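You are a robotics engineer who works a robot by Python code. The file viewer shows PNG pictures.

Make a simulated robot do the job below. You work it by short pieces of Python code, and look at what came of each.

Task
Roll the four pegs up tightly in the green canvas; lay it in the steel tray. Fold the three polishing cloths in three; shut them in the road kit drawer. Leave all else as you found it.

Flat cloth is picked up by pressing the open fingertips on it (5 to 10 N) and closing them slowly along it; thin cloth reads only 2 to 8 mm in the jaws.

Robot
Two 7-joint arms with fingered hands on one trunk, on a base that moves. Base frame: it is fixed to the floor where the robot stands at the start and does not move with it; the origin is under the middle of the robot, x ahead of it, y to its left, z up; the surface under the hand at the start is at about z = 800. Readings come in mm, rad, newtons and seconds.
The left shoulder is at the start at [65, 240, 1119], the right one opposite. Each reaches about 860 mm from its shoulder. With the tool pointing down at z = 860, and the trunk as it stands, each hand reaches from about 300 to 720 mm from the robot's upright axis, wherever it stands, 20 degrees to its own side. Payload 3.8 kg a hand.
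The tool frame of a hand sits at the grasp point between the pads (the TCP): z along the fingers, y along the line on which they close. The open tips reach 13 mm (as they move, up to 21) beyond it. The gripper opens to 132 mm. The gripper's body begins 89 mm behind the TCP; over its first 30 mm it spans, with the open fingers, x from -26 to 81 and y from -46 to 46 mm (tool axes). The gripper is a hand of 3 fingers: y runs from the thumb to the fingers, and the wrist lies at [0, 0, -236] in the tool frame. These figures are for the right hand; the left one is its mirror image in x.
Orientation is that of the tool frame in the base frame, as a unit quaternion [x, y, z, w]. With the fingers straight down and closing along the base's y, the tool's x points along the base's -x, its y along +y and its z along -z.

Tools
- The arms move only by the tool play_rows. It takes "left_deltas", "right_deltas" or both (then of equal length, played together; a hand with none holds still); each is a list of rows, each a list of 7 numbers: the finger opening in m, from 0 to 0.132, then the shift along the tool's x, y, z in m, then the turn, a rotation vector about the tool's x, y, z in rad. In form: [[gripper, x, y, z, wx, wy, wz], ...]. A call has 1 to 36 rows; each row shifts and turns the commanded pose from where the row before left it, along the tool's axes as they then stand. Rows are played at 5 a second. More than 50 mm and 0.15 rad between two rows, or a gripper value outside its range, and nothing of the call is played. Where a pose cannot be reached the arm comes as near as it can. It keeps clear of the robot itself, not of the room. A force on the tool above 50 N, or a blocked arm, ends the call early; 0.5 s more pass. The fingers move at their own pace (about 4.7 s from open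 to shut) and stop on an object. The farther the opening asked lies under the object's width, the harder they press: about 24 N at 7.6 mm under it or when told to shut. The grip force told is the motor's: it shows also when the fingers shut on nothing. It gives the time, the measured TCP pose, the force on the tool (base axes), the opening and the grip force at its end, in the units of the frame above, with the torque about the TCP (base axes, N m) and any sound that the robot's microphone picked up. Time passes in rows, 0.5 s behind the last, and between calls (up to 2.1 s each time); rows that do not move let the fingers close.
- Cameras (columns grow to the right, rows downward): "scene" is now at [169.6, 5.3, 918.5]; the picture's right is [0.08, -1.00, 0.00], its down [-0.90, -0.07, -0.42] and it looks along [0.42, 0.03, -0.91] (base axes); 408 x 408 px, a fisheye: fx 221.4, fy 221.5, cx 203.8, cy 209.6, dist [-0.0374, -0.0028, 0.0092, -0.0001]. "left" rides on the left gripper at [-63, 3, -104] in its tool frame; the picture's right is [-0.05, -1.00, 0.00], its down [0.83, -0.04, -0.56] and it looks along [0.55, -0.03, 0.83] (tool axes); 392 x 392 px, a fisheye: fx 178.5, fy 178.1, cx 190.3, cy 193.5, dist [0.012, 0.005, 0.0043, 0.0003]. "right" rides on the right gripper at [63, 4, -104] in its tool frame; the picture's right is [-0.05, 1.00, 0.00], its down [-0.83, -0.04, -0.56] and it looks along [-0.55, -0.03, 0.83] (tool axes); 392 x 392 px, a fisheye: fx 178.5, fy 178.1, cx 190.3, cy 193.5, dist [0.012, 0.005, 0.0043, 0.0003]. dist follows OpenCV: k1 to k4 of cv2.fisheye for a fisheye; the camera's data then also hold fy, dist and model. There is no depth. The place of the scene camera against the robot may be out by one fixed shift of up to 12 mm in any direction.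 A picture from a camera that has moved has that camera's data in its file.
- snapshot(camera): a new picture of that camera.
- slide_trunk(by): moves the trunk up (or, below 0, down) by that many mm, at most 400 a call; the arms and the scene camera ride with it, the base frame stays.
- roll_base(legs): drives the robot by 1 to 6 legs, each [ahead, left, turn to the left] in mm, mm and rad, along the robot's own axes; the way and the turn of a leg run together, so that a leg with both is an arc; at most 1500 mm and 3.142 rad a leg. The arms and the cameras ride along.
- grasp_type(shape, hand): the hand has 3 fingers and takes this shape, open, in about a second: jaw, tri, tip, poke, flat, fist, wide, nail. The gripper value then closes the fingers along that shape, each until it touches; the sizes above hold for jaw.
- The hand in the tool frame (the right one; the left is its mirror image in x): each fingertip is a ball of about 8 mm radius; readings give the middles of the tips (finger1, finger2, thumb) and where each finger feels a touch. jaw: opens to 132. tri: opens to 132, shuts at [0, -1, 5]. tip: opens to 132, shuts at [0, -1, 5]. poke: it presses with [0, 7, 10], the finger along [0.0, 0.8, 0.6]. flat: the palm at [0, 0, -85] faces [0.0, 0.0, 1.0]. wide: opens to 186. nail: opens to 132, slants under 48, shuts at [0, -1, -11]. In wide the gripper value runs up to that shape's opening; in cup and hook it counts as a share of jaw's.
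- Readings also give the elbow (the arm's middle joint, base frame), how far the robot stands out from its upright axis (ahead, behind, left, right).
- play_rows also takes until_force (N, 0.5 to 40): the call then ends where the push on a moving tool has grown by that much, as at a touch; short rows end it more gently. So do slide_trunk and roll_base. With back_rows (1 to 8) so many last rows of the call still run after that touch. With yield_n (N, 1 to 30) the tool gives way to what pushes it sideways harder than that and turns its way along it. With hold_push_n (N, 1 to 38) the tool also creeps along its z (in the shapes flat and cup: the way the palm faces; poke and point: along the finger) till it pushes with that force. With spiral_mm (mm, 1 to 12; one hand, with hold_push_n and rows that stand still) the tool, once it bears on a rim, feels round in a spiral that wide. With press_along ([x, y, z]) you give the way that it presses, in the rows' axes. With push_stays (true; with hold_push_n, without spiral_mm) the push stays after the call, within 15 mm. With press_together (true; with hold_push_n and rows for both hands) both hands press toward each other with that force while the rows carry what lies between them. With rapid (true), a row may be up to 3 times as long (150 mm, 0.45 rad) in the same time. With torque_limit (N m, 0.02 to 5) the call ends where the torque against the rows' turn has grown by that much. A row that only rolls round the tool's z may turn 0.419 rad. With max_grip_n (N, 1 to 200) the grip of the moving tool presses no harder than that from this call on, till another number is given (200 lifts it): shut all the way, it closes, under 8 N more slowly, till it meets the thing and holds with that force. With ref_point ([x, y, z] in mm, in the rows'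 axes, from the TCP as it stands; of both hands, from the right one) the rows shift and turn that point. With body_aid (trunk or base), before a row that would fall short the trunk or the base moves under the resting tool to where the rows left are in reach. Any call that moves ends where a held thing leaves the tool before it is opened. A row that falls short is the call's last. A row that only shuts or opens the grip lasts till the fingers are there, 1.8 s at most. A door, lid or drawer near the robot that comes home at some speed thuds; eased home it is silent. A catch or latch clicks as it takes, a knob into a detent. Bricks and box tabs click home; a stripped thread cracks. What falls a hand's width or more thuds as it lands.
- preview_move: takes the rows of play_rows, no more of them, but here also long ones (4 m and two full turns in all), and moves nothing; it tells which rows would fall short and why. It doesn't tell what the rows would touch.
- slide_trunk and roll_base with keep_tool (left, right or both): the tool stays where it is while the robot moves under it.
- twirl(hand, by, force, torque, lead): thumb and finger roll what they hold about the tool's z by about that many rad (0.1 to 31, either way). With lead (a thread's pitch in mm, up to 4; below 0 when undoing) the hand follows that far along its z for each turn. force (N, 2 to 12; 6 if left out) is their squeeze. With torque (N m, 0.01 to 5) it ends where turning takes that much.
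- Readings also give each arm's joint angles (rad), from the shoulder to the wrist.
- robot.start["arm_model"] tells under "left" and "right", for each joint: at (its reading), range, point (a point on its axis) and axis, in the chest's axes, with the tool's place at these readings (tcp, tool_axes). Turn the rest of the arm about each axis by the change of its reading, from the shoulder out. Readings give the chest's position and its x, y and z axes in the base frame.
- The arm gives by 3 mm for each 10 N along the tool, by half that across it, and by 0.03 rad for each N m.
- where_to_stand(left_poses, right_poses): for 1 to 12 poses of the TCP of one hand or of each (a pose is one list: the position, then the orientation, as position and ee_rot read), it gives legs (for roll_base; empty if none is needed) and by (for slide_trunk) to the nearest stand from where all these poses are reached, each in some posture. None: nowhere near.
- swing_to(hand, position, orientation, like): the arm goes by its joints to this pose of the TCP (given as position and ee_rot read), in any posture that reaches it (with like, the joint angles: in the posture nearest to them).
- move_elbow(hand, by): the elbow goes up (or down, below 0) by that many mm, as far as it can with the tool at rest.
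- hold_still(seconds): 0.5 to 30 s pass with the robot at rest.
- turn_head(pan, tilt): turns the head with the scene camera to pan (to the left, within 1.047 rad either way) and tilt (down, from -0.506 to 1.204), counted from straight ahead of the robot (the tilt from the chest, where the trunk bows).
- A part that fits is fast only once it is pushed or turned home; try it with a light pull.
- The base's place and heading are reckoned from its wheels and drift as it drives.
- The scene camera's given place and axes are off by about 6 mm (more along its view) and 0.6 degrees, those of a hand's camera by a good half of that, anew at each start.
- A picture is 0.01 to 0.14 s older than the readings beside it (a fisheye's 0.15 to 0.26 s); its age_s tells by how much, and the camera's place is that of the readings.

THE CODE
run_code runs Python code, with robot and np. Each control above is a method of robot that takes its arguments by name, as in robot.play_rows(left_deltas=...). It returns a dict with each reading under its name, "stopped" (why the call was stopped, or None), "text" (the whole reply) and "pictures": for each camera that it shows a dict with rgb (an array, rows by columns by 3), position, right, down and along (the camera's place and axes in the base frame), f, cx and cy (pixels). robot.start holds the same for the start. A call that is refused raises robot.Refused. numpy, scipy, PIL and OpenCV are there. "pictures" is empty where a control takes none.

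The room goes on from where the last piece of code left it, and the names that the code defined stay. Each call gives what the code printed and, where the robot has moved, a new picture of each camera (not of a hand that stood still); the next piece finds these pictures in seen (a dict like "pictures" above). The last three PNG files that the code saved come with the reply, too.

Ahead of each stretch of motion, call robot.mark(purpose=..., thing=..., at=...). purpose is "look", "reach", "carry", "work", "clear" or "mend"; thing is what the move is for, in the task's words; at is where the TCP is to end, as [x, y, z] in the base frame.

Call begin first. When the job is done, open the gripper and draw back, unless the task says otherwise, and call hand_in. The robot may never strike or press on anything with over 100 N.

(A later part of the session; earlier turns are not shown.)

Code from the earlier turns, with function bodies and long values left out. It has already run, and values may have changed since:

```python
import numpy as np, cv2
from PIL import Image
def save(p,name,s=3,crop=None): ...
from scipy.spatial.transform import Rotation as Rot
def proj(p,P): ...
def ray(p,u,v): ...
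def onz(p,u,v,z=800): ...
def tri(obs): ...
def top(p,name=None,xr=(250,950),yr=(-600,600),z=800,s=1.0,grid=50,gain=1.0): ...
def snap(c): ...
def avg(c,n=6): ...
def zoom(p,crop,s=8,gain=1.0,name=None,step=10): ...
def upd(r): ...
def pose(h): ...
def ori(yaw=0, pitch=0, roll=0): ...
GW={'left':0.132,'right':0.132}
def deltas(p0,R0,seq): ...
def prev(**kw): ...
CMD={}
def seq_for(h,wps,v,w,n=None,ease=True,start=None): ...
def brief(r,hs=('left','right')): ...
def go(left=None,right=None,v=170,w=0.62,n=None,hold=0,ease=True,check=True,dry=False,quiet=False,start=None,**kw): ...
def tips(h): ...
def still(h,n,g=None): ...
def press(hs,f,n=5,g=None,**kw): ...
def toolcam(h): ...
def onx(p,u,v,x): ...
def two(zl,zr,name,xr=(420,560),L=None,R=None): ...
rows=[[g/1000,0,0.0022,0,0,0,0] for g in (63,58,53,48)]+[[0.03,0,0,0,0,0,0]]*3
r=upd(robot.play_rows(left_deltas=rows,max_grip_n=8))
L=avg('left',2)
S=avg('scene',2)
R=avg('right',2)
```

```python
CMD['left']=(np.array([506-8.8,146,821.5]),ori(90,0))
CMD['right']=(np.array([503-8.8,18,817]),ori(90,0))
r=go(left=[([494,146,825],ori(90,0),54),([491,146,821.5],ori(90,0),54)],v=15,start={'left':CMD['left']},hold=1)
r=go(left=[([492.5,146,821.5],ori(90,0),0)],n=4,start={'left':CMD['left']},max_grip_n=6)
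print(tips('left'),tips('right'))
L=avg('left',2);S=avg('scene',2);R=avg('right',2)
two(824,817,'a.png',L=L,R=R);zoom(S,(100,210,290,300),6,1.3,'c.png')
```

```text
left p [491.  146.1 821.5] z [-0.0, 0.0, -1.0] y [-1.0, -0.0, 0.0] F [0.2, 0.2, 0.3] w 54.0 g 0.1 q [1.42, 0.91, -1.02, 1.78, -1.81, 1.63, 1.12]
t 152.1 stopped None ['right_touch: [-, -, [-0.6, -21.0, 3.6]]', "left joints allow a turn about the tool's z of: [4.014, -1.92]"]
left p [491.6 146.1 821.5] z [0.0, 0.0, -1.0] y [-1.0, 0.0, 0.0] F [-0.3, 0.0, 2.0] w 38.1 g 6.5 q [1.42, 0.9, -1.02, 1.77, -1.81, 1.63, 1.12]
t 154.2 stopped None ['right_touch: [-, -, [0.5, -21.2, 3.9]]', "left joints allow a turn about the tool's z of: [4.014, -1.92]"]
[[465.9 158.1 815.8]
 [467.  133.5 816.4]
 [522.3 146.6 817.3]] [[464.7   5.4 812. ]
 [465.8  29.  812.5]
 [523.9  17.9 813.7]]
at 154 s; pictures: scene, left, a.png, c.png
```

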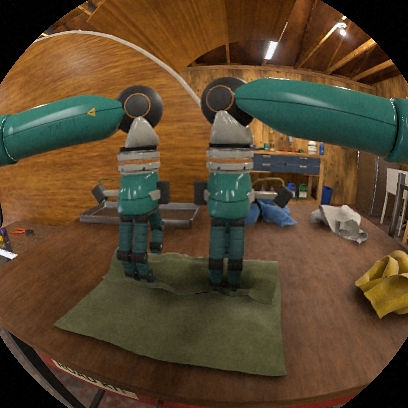

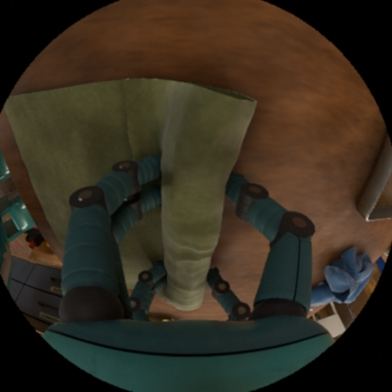

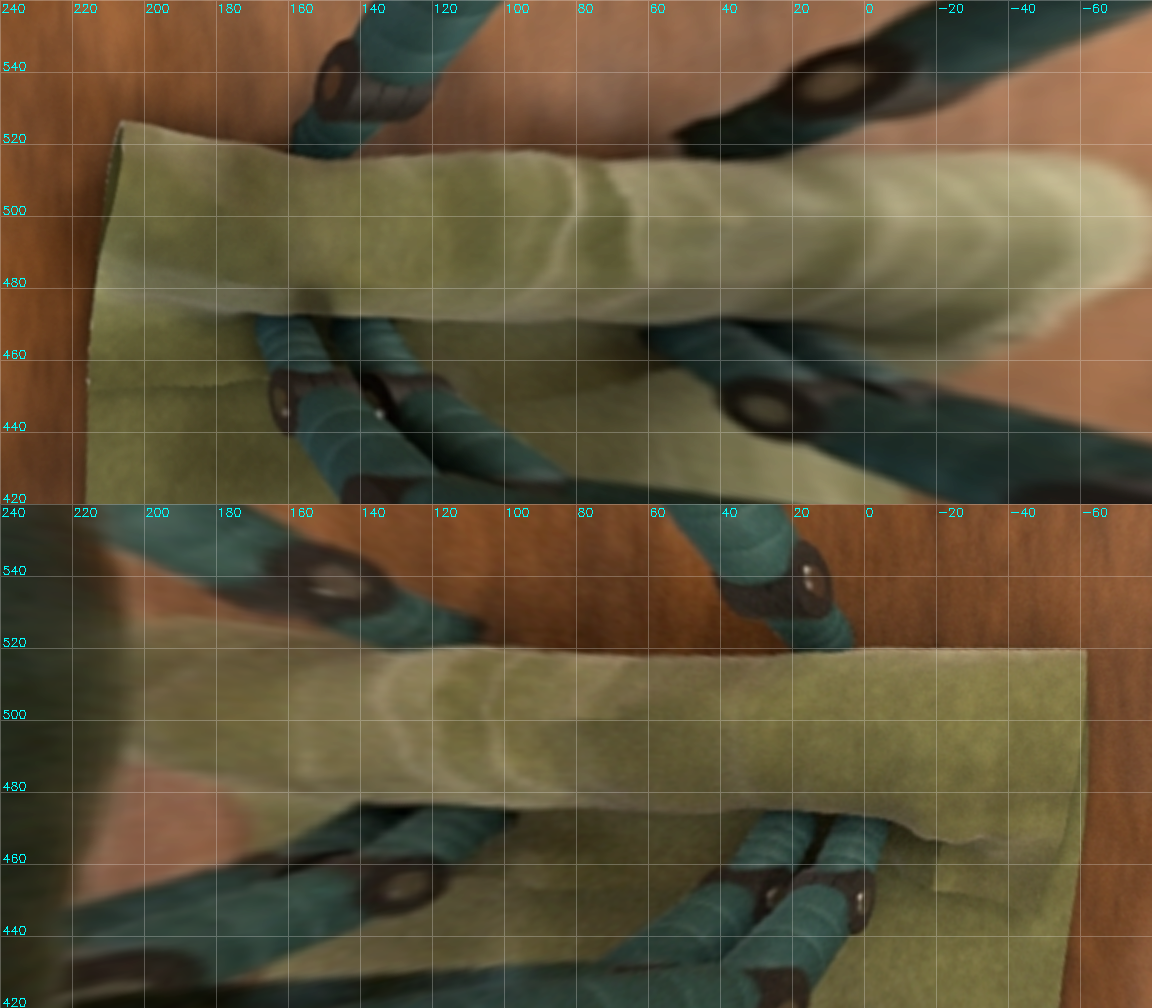

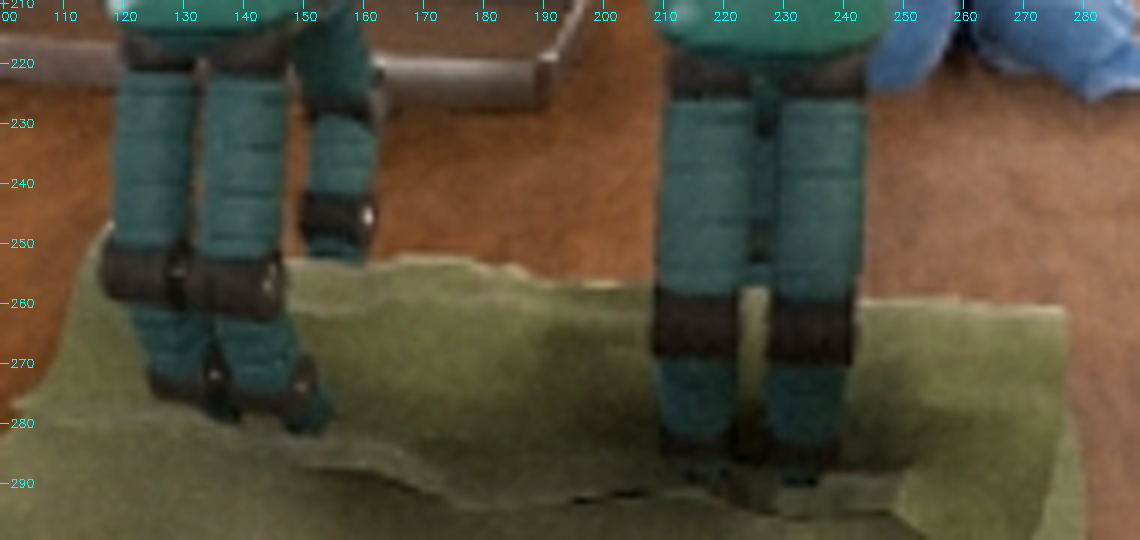

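```python
ZT={'left':805.5,'right':801.3}; YH={'left':146,'right':18}; DX={'left':-1.0,'right':0.0}
def gp(h,x,hh,th,g=None,v=None,y=None):
    Rr=ori(90,th); c=np.array([x+DX[h],YH[h] if y is None else y,ZT[h]+hh]); p=c-Rr.apply([0,0,4.5])
    return (p,Rr,g) if v is None else (p,Rr,g,v)
robot.mark(purpose='work',thing='roll the pegs up in the canvas',at=[486,146,843])
W={}
for h in('left','right'):
    W[h]=[]
    for t in (14,28,42,55):
        a=np.radians(t); f=t/55
        W[h].append(gp(h,466+4*f+28*np.cos(a),11+2.5*f+28*np.sin(a),-t))
r=go(**W,v=60,w=0.5,start=dict(CMD))
print(tips('left'),tips('right'))
L=avg('left',2);S=avg('scene',2);R=avg('right',2)
zoom(L,(60,40,320,310),4,1.6,'a.png');zoom(R,(60,30,320,310),4,1.2,'b.png');zoom(S,(80,190,310,330),5,1.4,'c.png')
```

```text
left p [483.3 142.7 842.7] z [0.75, 0.0, -0.66] y [-0.66, 0.0, -0.75] F [0.5, -3.0, 0.0] w 10.9 g 0.2 q [1.38, 1.04, -1.39, 2.39, -2.85, 1.57, 1.74]
right p [484.7  17.5 838.3] z [0.75, 0.0, -0.66] y [-0.66, -0.0, -0.75] F [-0.5, 0.6, 0.1] w 15.4 g 0.1 q [1.57, 0.51, -1.45, 2.05, 0.39, -1.77, -1.3]
t 156.7 stopped stopped in row 10 (left hand): the held thing left the tool; the commanded pose is now the measured one ["left joints allow a turn about the tool's z of: [5.76, -1.222]", "right joints allow a turn about the tool's z of: [3.84, -2.967]", 'stopped in row 10 (left hand): the held thing left the tool; the commanded pose is now the measured one']
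[[478.5 155.3 829.9]
 [479.9 131.1 830.8]
 [497.1 143.3 851.9]] [[479.7   5.9 826. ]
 [479.   29.7 826.9]
 [491.7  17.7 845. ]]
at 158 s; pictures: scene, right, left, a.png, b.png, c.png
```

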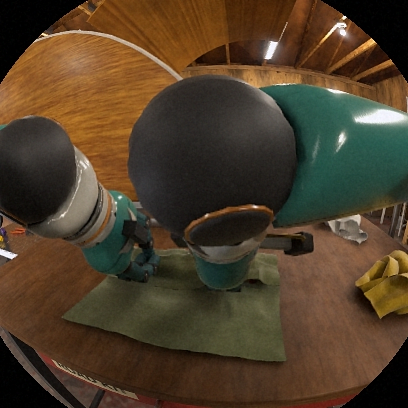

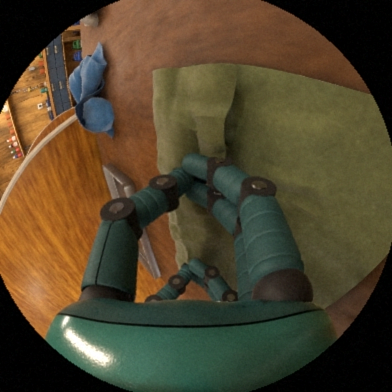

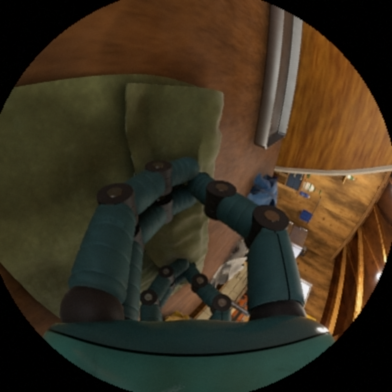

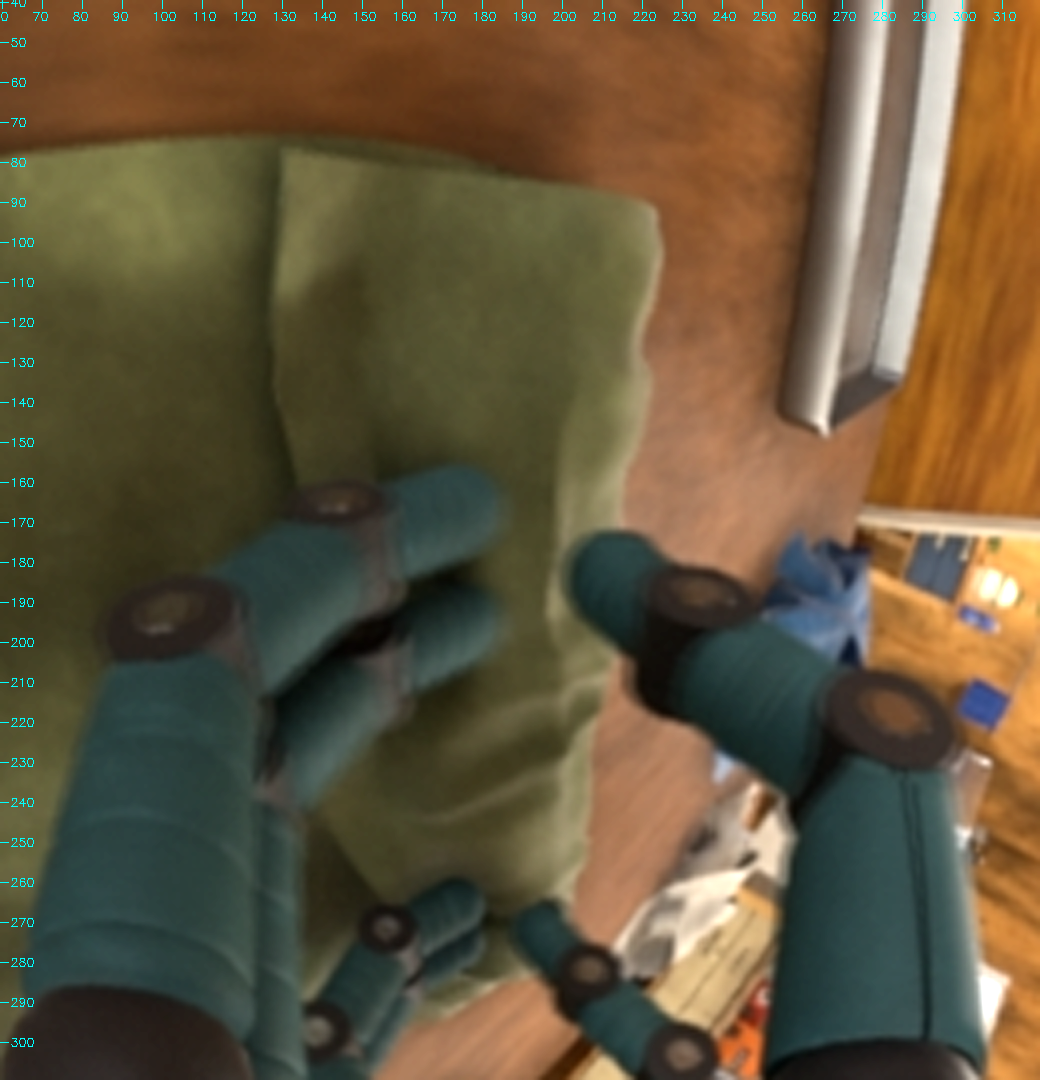

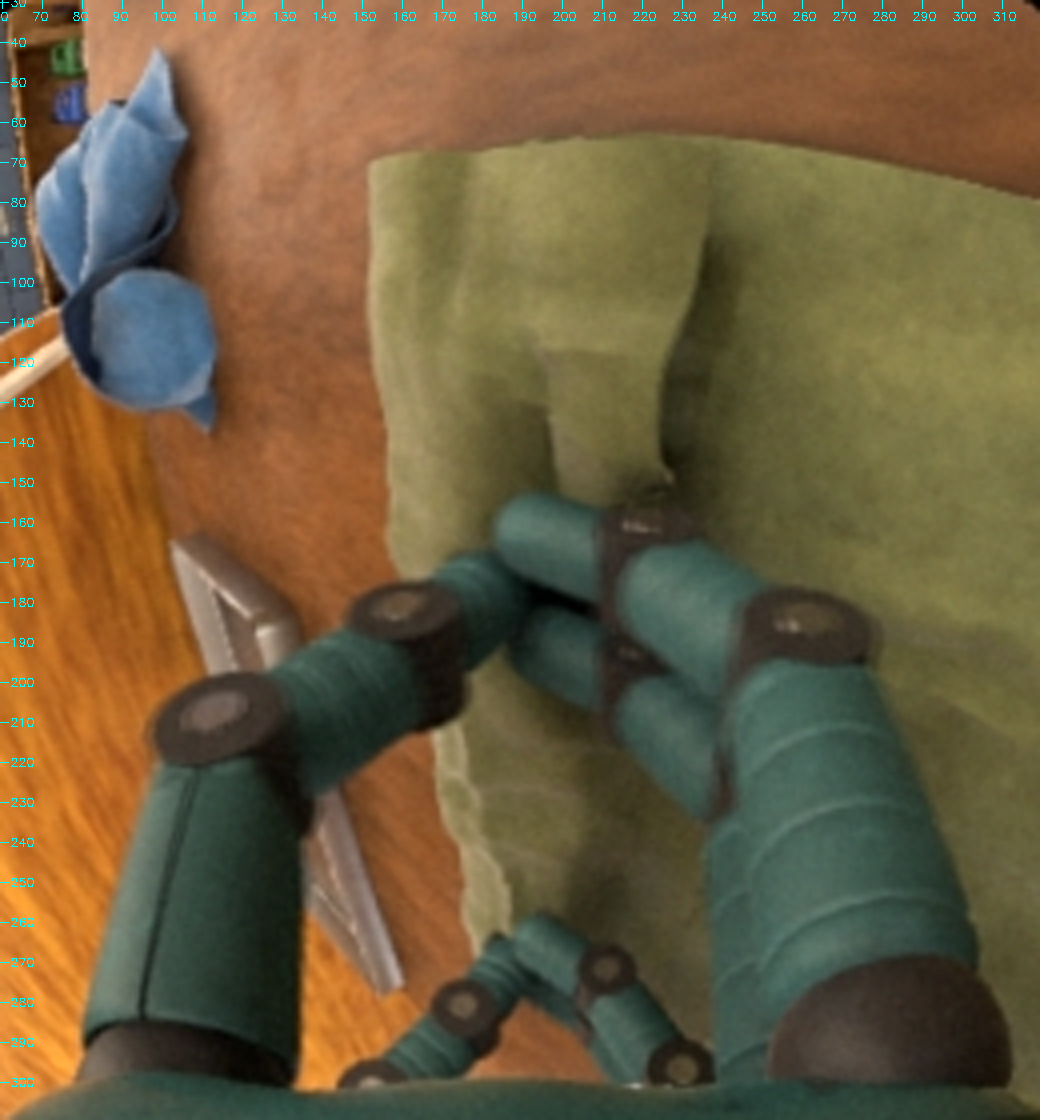

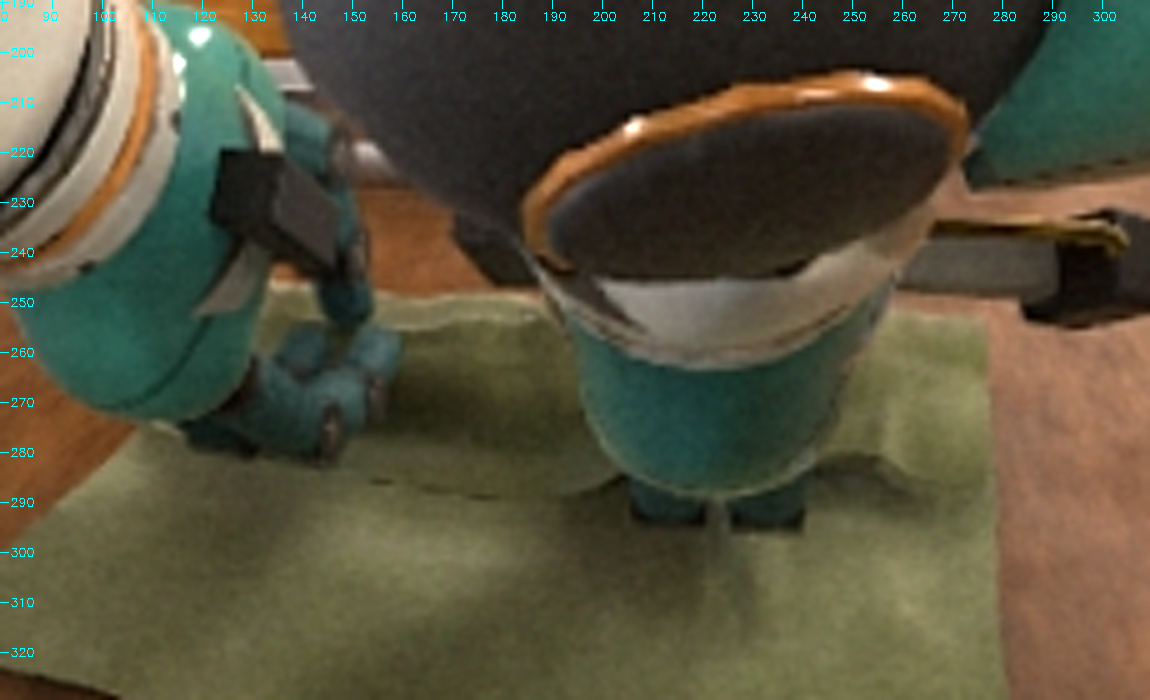

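```python
robot.mark(purpose='mend',thing='the half-wrapped pegs that slipped from the grip',at=[500,146,872])
r=go(left=[gp('left',478,52,-40,50),gp('left',500,66,0,74)],right=[gp('right',478,52,-40,50),gp('right',500,66,0,74)],w=0.55,hold=2)
L=avg('left',3);S=avg('scene',3);R=avg('right',3)
two(824,817,'a.png',xr=(420,580),L=L,R=R);zoom(S,(90,220,300,340),6,1.4,'c.png')
```

```text
left p [498.8 145.5 876.3] z [-0.0, -0.0, -1.0] y [-1.0, 0.0, -0.0] F [0.0, 0.2, -0.2] w 73.4 g 0.0 q [1.64, 0.99, -1.16, 1.77, -1.62, 1.58, 1.14]
right p [499.4  18.5 872.3] z [0.0, -0.0, -1.0] y [-1.0, 0.0, -0.0] F [0.3, -0.1, -0.4] w 75.3 g 0.1 q [1.66, 0.48, -1.03, 1.48, 1.32, -1.75, -1.86]
t 160.9 stopped None ['left_mean force: [0.2, 0.26, -0.14]', 'right_mean force: [0.25, -0.18, -0.22]', "left joints allow a turn about the tool's z of: [4.014, -1.92]", "right joints allow a turn about the tool's z of: [4.887, -1.047]"]
at 161 s; pictures: scene, right, left, a.png, c.png
```

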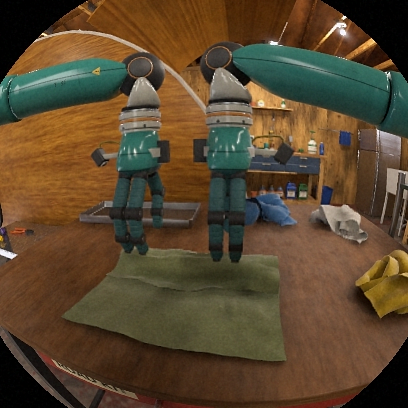

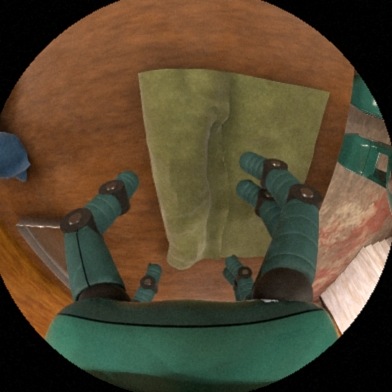

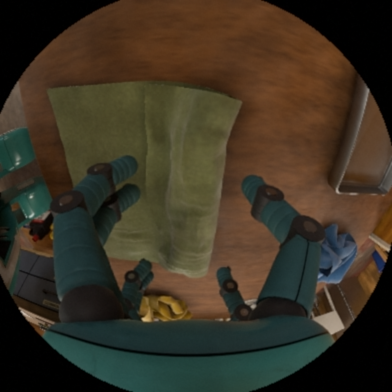

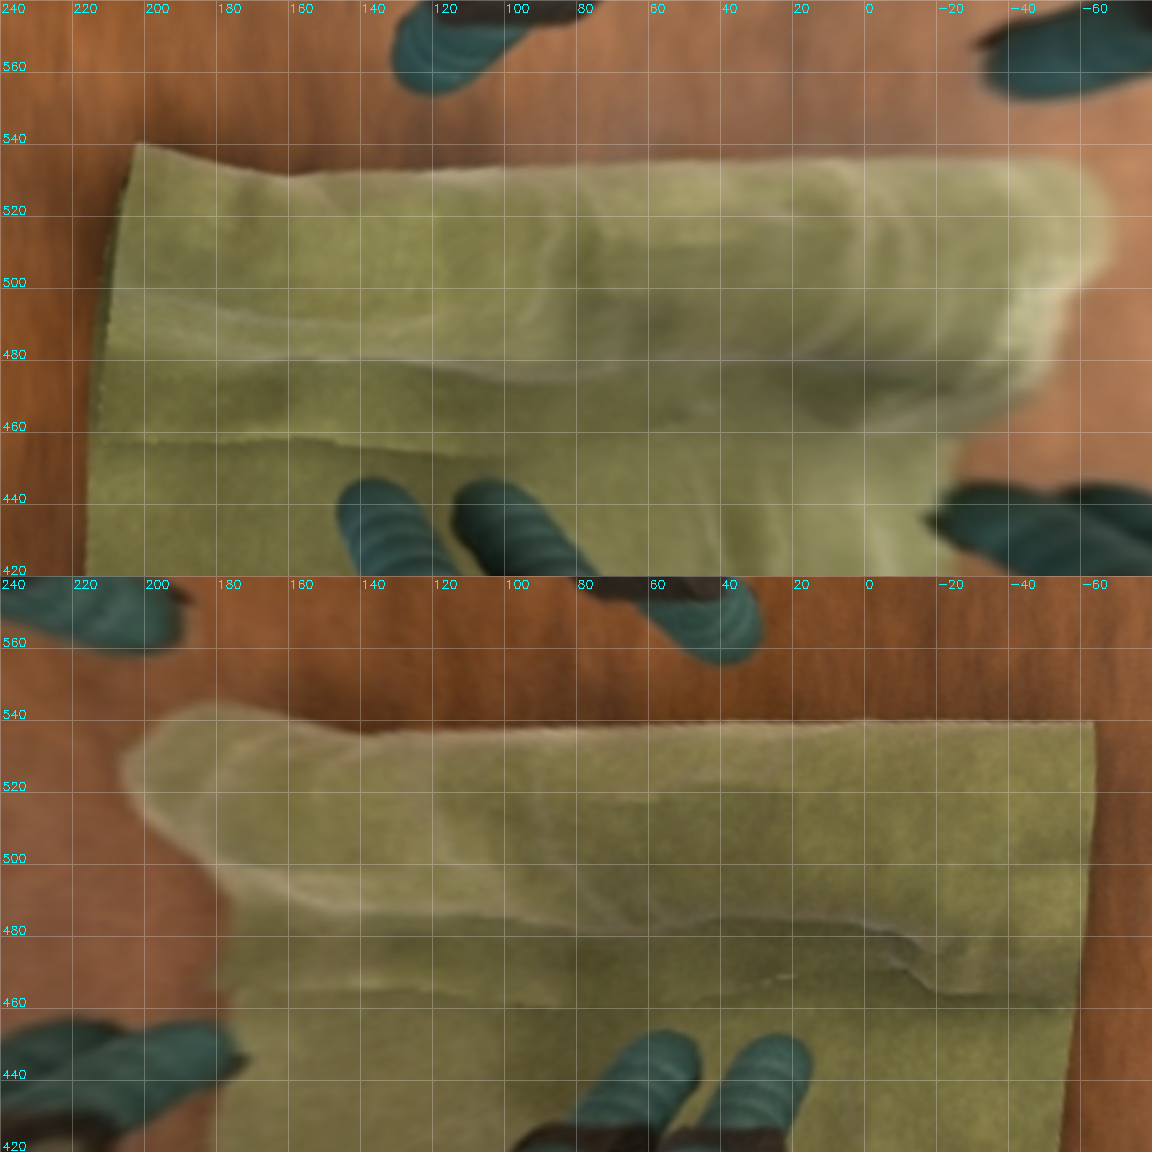

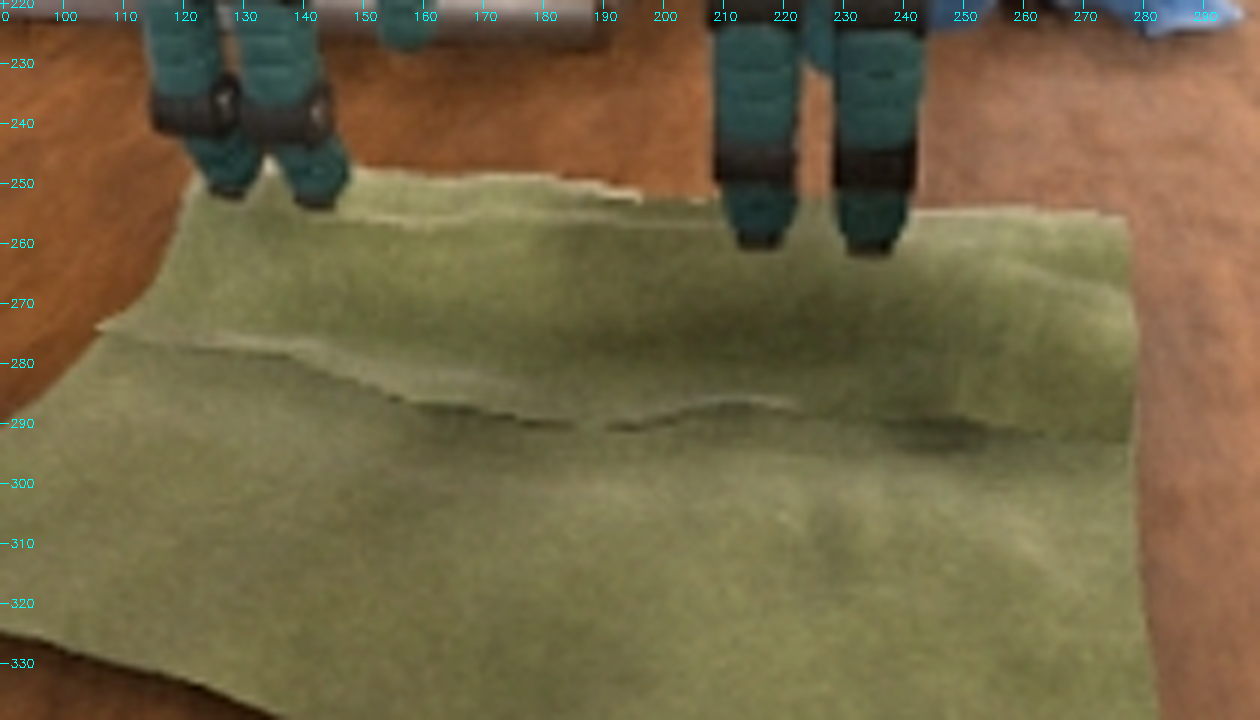

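```python
for u,v in ((130,248),(160,249),(180,249),(200,252.5),(250,254.5),(275,256)):
    print(u,[onx(S,u,v,x) for x in (515,530)])
a=top(L,None,xr=(290,580),yr=(-80,240),z=806,s=2.5,grid=20,gain=1.5);b=top(R,None,xr=(290,580),yr=(-80,240),z=800,s=2.5,grid=20,gain=1.1)
Image.fromarray(np.hstack([a,b])).save('a.png')
zoom(L,(130,70,260,290),5,1.9,'b.png');zoom(R,(120,55,250,285),5,1.3,'c.png')
```

```text
130 [array([515. , 192.2, 827.9]), array([530. , 200.9, 819.5])]
160 [array([515. , 135.7, 832.5]), array([530. , 141.6, 824.3])]
180 [array([515. , 101.5, 835.9]), array([530. , 105.6, 827.9])]
200 [array([515. ,  69.1, 832.5]), array([530. ,  71.7, 824.3])]
250 [array([515. ,  -9.3, 834.1]), array([530. , -10.6, 826. ])]
275 [array([515. , -49.4, 832.9]), array([530. , -52.6, 824.7])]
at 161 s; pictures: a.png, b.png, c.png
```

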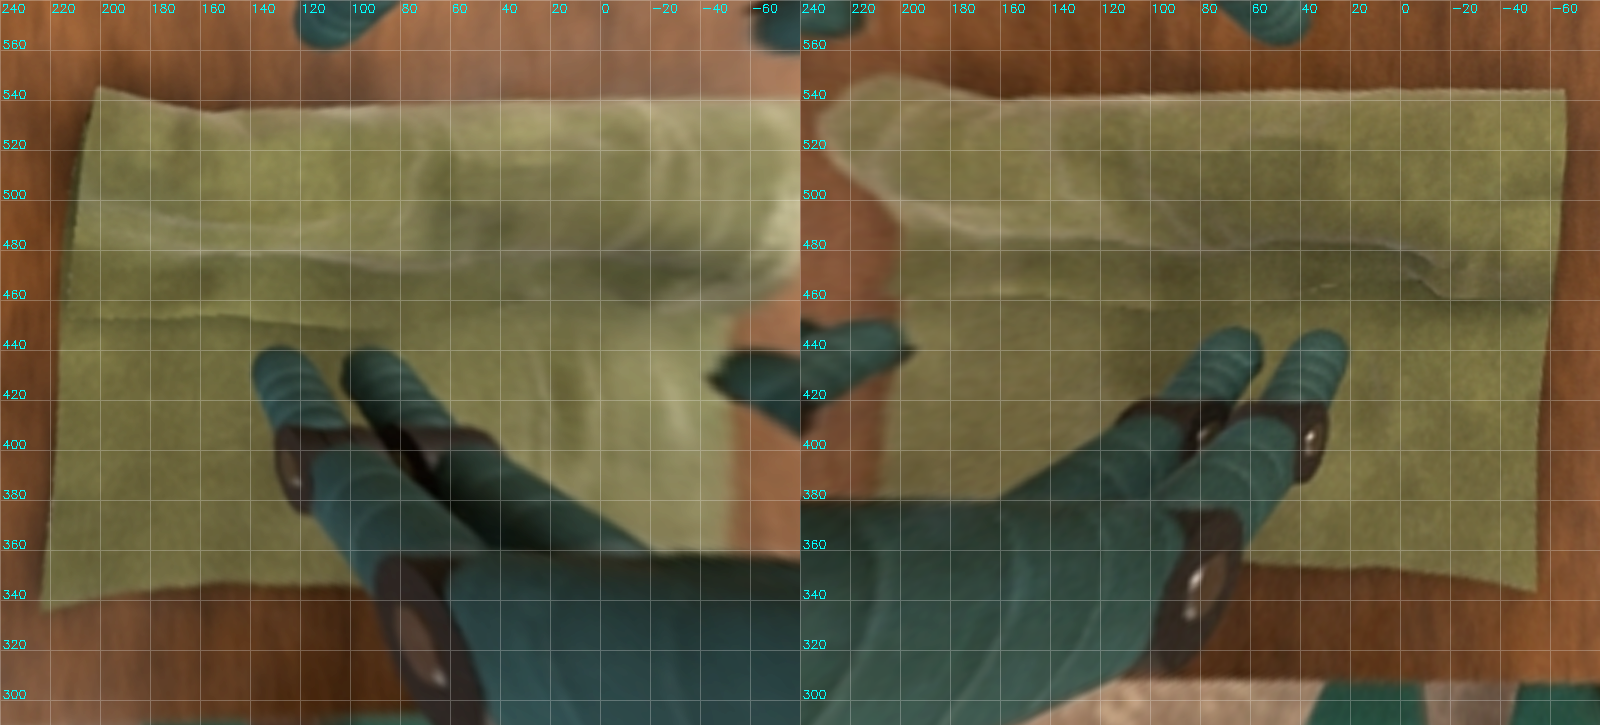

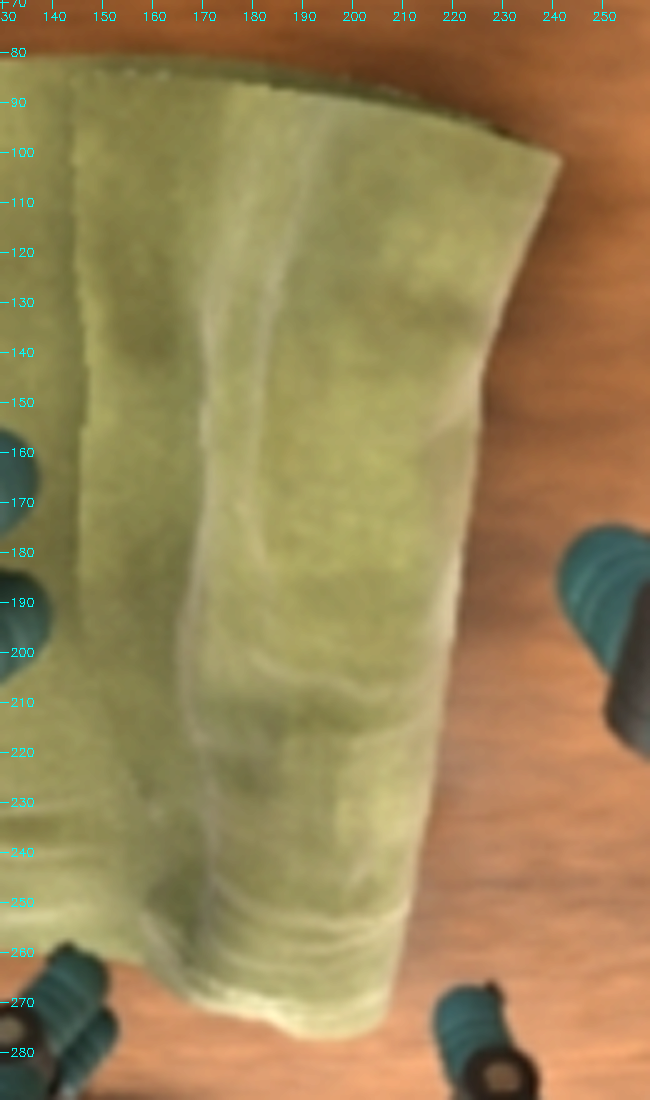

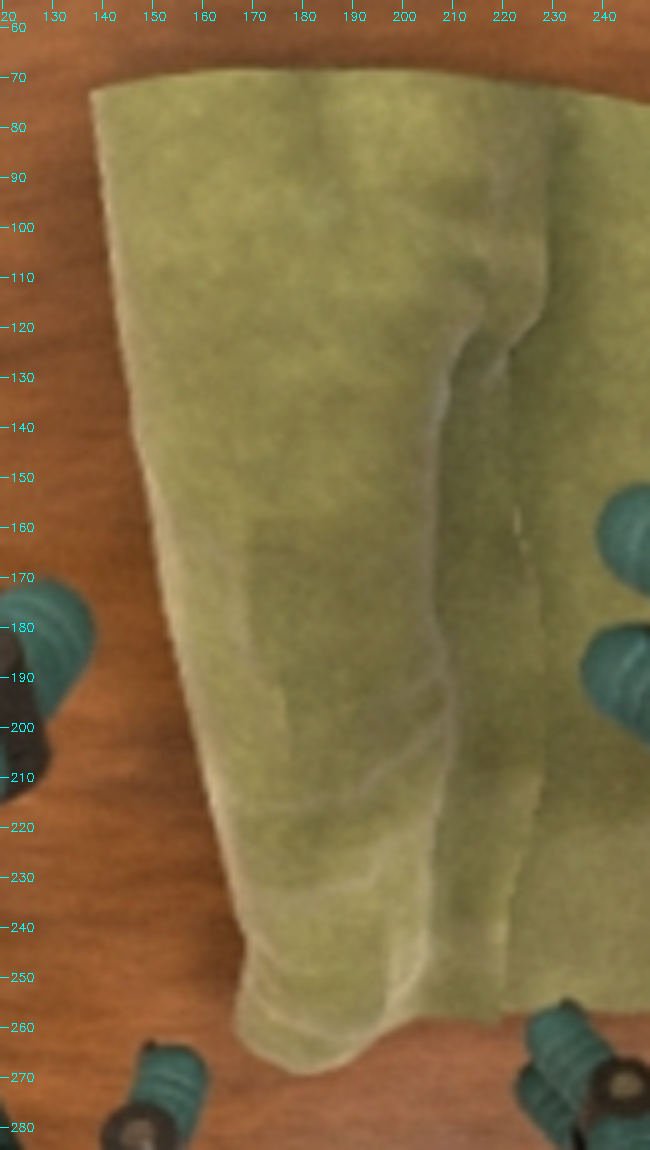

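```python
robot.mark(purpose='reach',thing='the half-wrapped pegs',at=[508,146,820])
r=go(left=[([505,146,850],ori(90,0),68),([506,146,822],ori(90,0),68,50)],right=[([508,18,846],ori(90,0),68),([510,18,817.5],ori(90,0),68,50)],v=80)
r=press(('left','right'),2,5)
GW['left']=GW['right']=0
r=press(('left','right'),None,6,max_grip_n=16)
print(tips('left'),tips('right'))
L=avg('left',2);S=avg('scene',2);R=avg('right',2)
two(824,817,'a.png',xr=(420,580),L=L,R=R);zoom(S,(90,220,300,340),6,1.4,'c.png')
```

```text
left p [506.3 146.7 821.4] z [0.0, -0.0, -1.0] y [-1.0, 0.0, 0.0] F [0.0, 0.1, 0.3] w 67.5 g 0.0 q [1.56, 0.95, -1.2, 1.72, -1.71, 1.5, 1.11]
right p [510.8  17.9 817.4] z [-0.01, 0.0, -1.0] y [-1.0, -0.01, 0.01] F [0.2, -0.1, -0.1] w 67.5 g 0.0 q [1.59, 0.44, -1.08, 1.39, 1.26, -1.66, -1.94]
t 162.6 stopped None ["left joints allow a turn about the tool's z of: [4.014, -1.92]", "right joints allow a turn about the tool's z of: [5.061, -1.047]"]
left p [506.3 146.6 820.9] z [-0.0, -0.0, -1.0] y [-1.0, 0.0, 0.0] F [0.5, 0.2, 2.5] w 67.5 g 0.0 q [1.56, 0.94, -1.2, 1.71, -1.71, 1.5, 1.1]
right p [510.6  17.8 815.8] z [-0.01, 0.0, -1.0] y [-1.0, -0.01, 0.01] F [0.5, -0.2, 2.7] w 67.5 g 0.1 q [1.59, 0.44, -1.08, 1.38, 1.26, -1.66, -1.94]
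t 163.8 stopped None ['left_mean force: [0.23, 0.2, 1.47]', 'right_mean force: [0.24, -0.16, 1.46]', "left joints allow a turn about the tool's z of: [4.014, -1.92]", "right joints allow a turn about the tool's z of: [5.061, -1.047]"]
left p [505.4 146.5 821. ] z [-0.0, -0.0, -1.0] y [-1.0, 0.0, 0.0] F [-0.4, 0.3, 2.7] w 38.9 g 16.8 q [1.56, 0.94, -1.2, 1.72, -1.71, 1.5, 1.1]
right p [510.2  18.1 816.2] z [-0.01, 0.0, -1.0] y [-1.0, -0.01, 0.01] F [-0.5, -0.1, 3.2] w 40.9 g 15.8 q [1.59, 0.44, -1.08, 1.38, 1.26, -1.66, -1.94]
t 167.2 stopped None ['left_mean force: [-0.69, 0.3, 3.05]', 'left_touch: [-, -, [-0.3, -19.6, 4.5]]', 'right_mean force: [-0.59, -0.14, 3.28]', 'right_touch: [-, -, [0.8, -19.4, 4.2]]', "left joints allow a turn about the tool's z of: [4.014, -1.92]", "right joints allow a turn about the tool's z of: [5.061, -1.047]"]
[[476.5 158.1 815.6]
 [476.8 134.8 816.3]
 [532.  146.2 816.5]] [[478.3   5.9 811.5]
 [479.2  29.6 811.7]
 [536.8  18.4 811.5]]
at 167 s; pictures: scene, right, left, a.png, c.png
```

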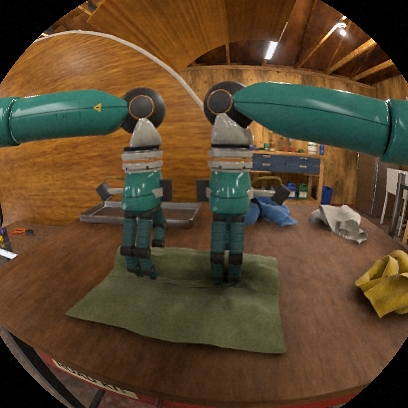

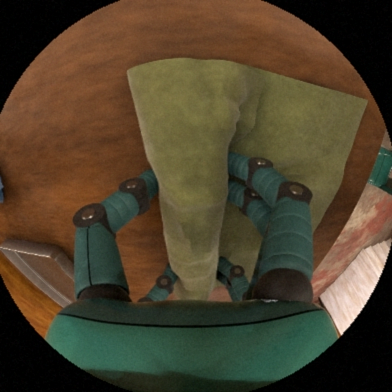

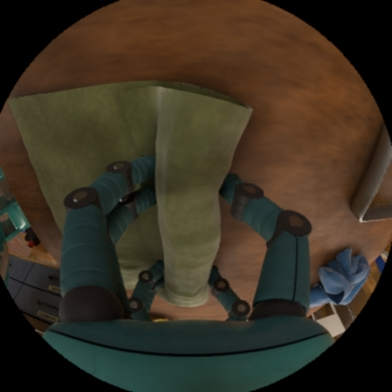

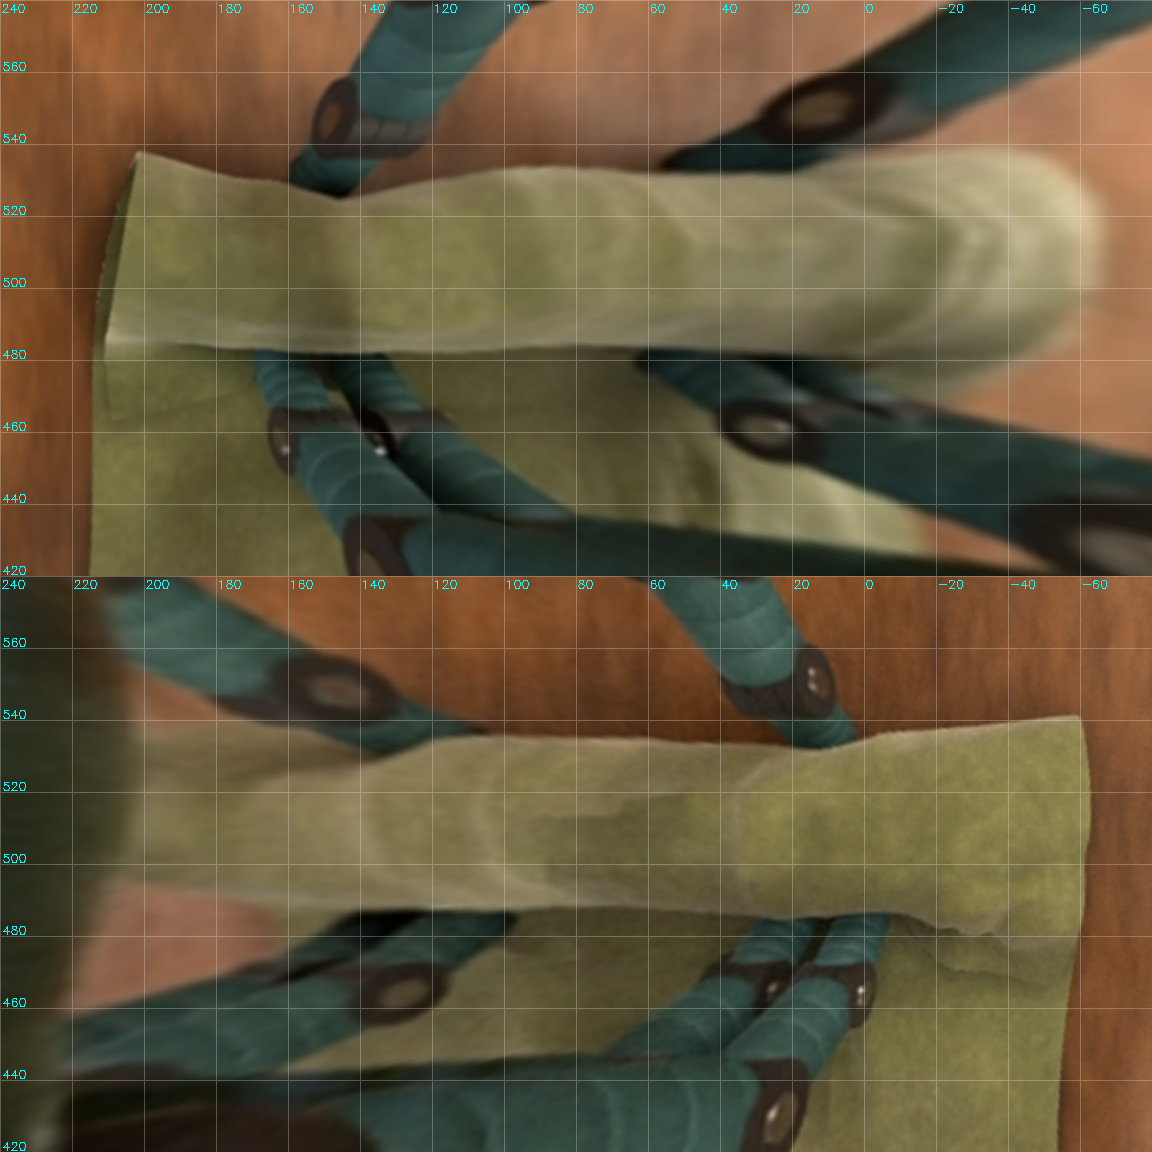

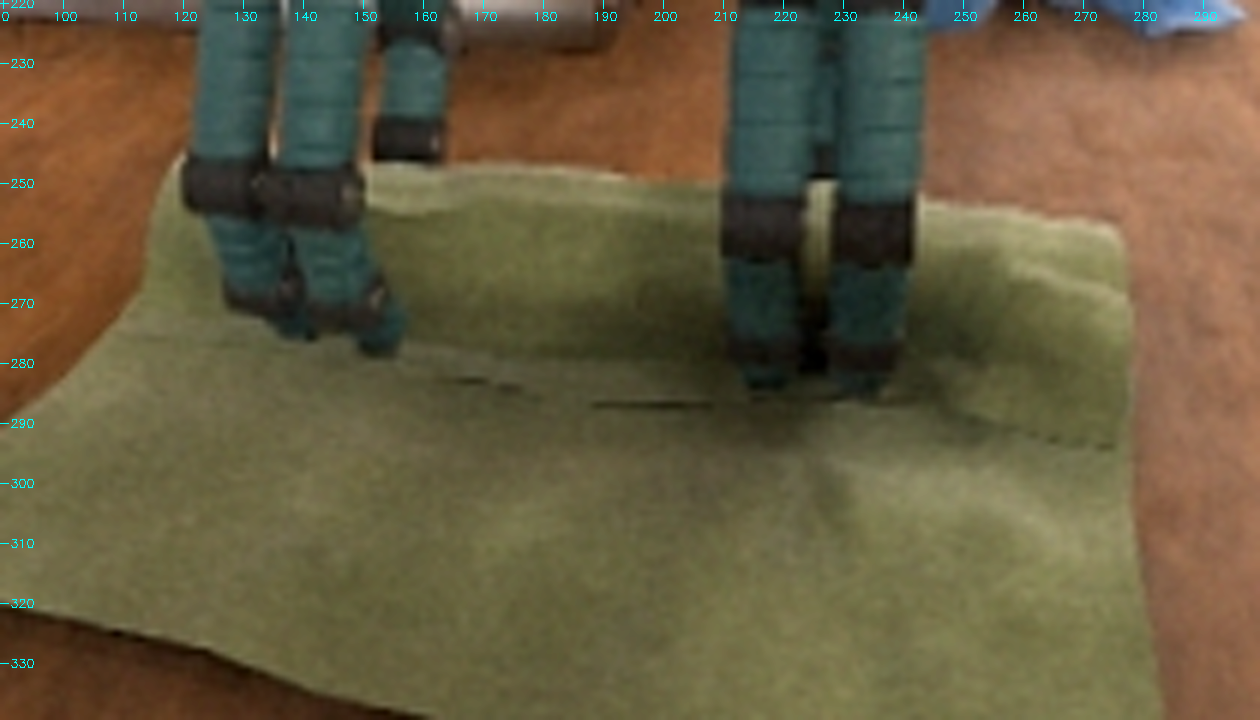

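```python
robot.mark(purpose='work',thing='roll the pegs up in the canvas',at=[500,146,835])
def about(h,piv,th0,ths,shift=(0,0),start=None):
    p,Rr=start if start is not None else CMD[h]
    out=[]
    for t in ths:
        f=(t-th0)/(ths[-1]-th0); Q=Rot.from_euler('y',t-th0,degrees=True)
        out.append((np.array(piv)+Q.apply(p-np.array(piv))+f*np.array([shift[0],0,shift[1]]),Q*Rr))
    return out
CMD['left']=(np.array([505.8,146.5,820.4]),ori(90,0));CMD['right']=(np.array([510.4,18,815.4]),ori(90,0))
PV={'left':np.array([477,146.5,815.4]),'right':np.array([479.3,18,810.6])}
r=go(**{h:about(h,PV[h],0,[-10,-20,-28],(0,1.0)) for h in PV},v=40,w=0.3,start=dict(CMD))
print(tips('left'),tips('right'))
L=avg('left',2);S=avg('scene',2);R=avg('right',2)
zoom(L,(60,40,320,310),4,1.6,'a.png');zoom(R,(60,30,320,310),4,1.2,'b.png');zoom(S,(80,190,310,330),5,1.4,'c.png')
```

```text
left p [498.9 146.1 836.6] z [0.47, 0.0, -0.88] y [-0.88, 0.0, -0.47] F [-1.6, -1.3, 5.7] w 20.7 g 14.0 q [1.48, 1.06, -1.24, 2.17, -2.28, 1.43, 1.5]
right p [503.   18.5 835.4] z [0.47, 0.01, -0.88] y [-0.88, 0.0, -0.47] F [-1.5, 1.0, 10.8] w 23.5 g 5.4 q [1.56, 0.54, -1.22, 1.86, 0.79, -1.64, -1.56]
t 170.0 stopped None ["left joints allow a turn about the tool's z of: [5.236, -2.269]", "right joints allow a turn about the tool's z of: [4.538, -2.094]"]
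[[485.8 157.7 825.6]
 [486.4 134.5 825.5]
 [513.  145.7 841.3]] [[489.2   7.  824.5]
 [489.   31.  823.4]
 [517.3  18.  841.1]]
at 170 s; pictures: scene, right, left, a.png, b.png, c.png
```

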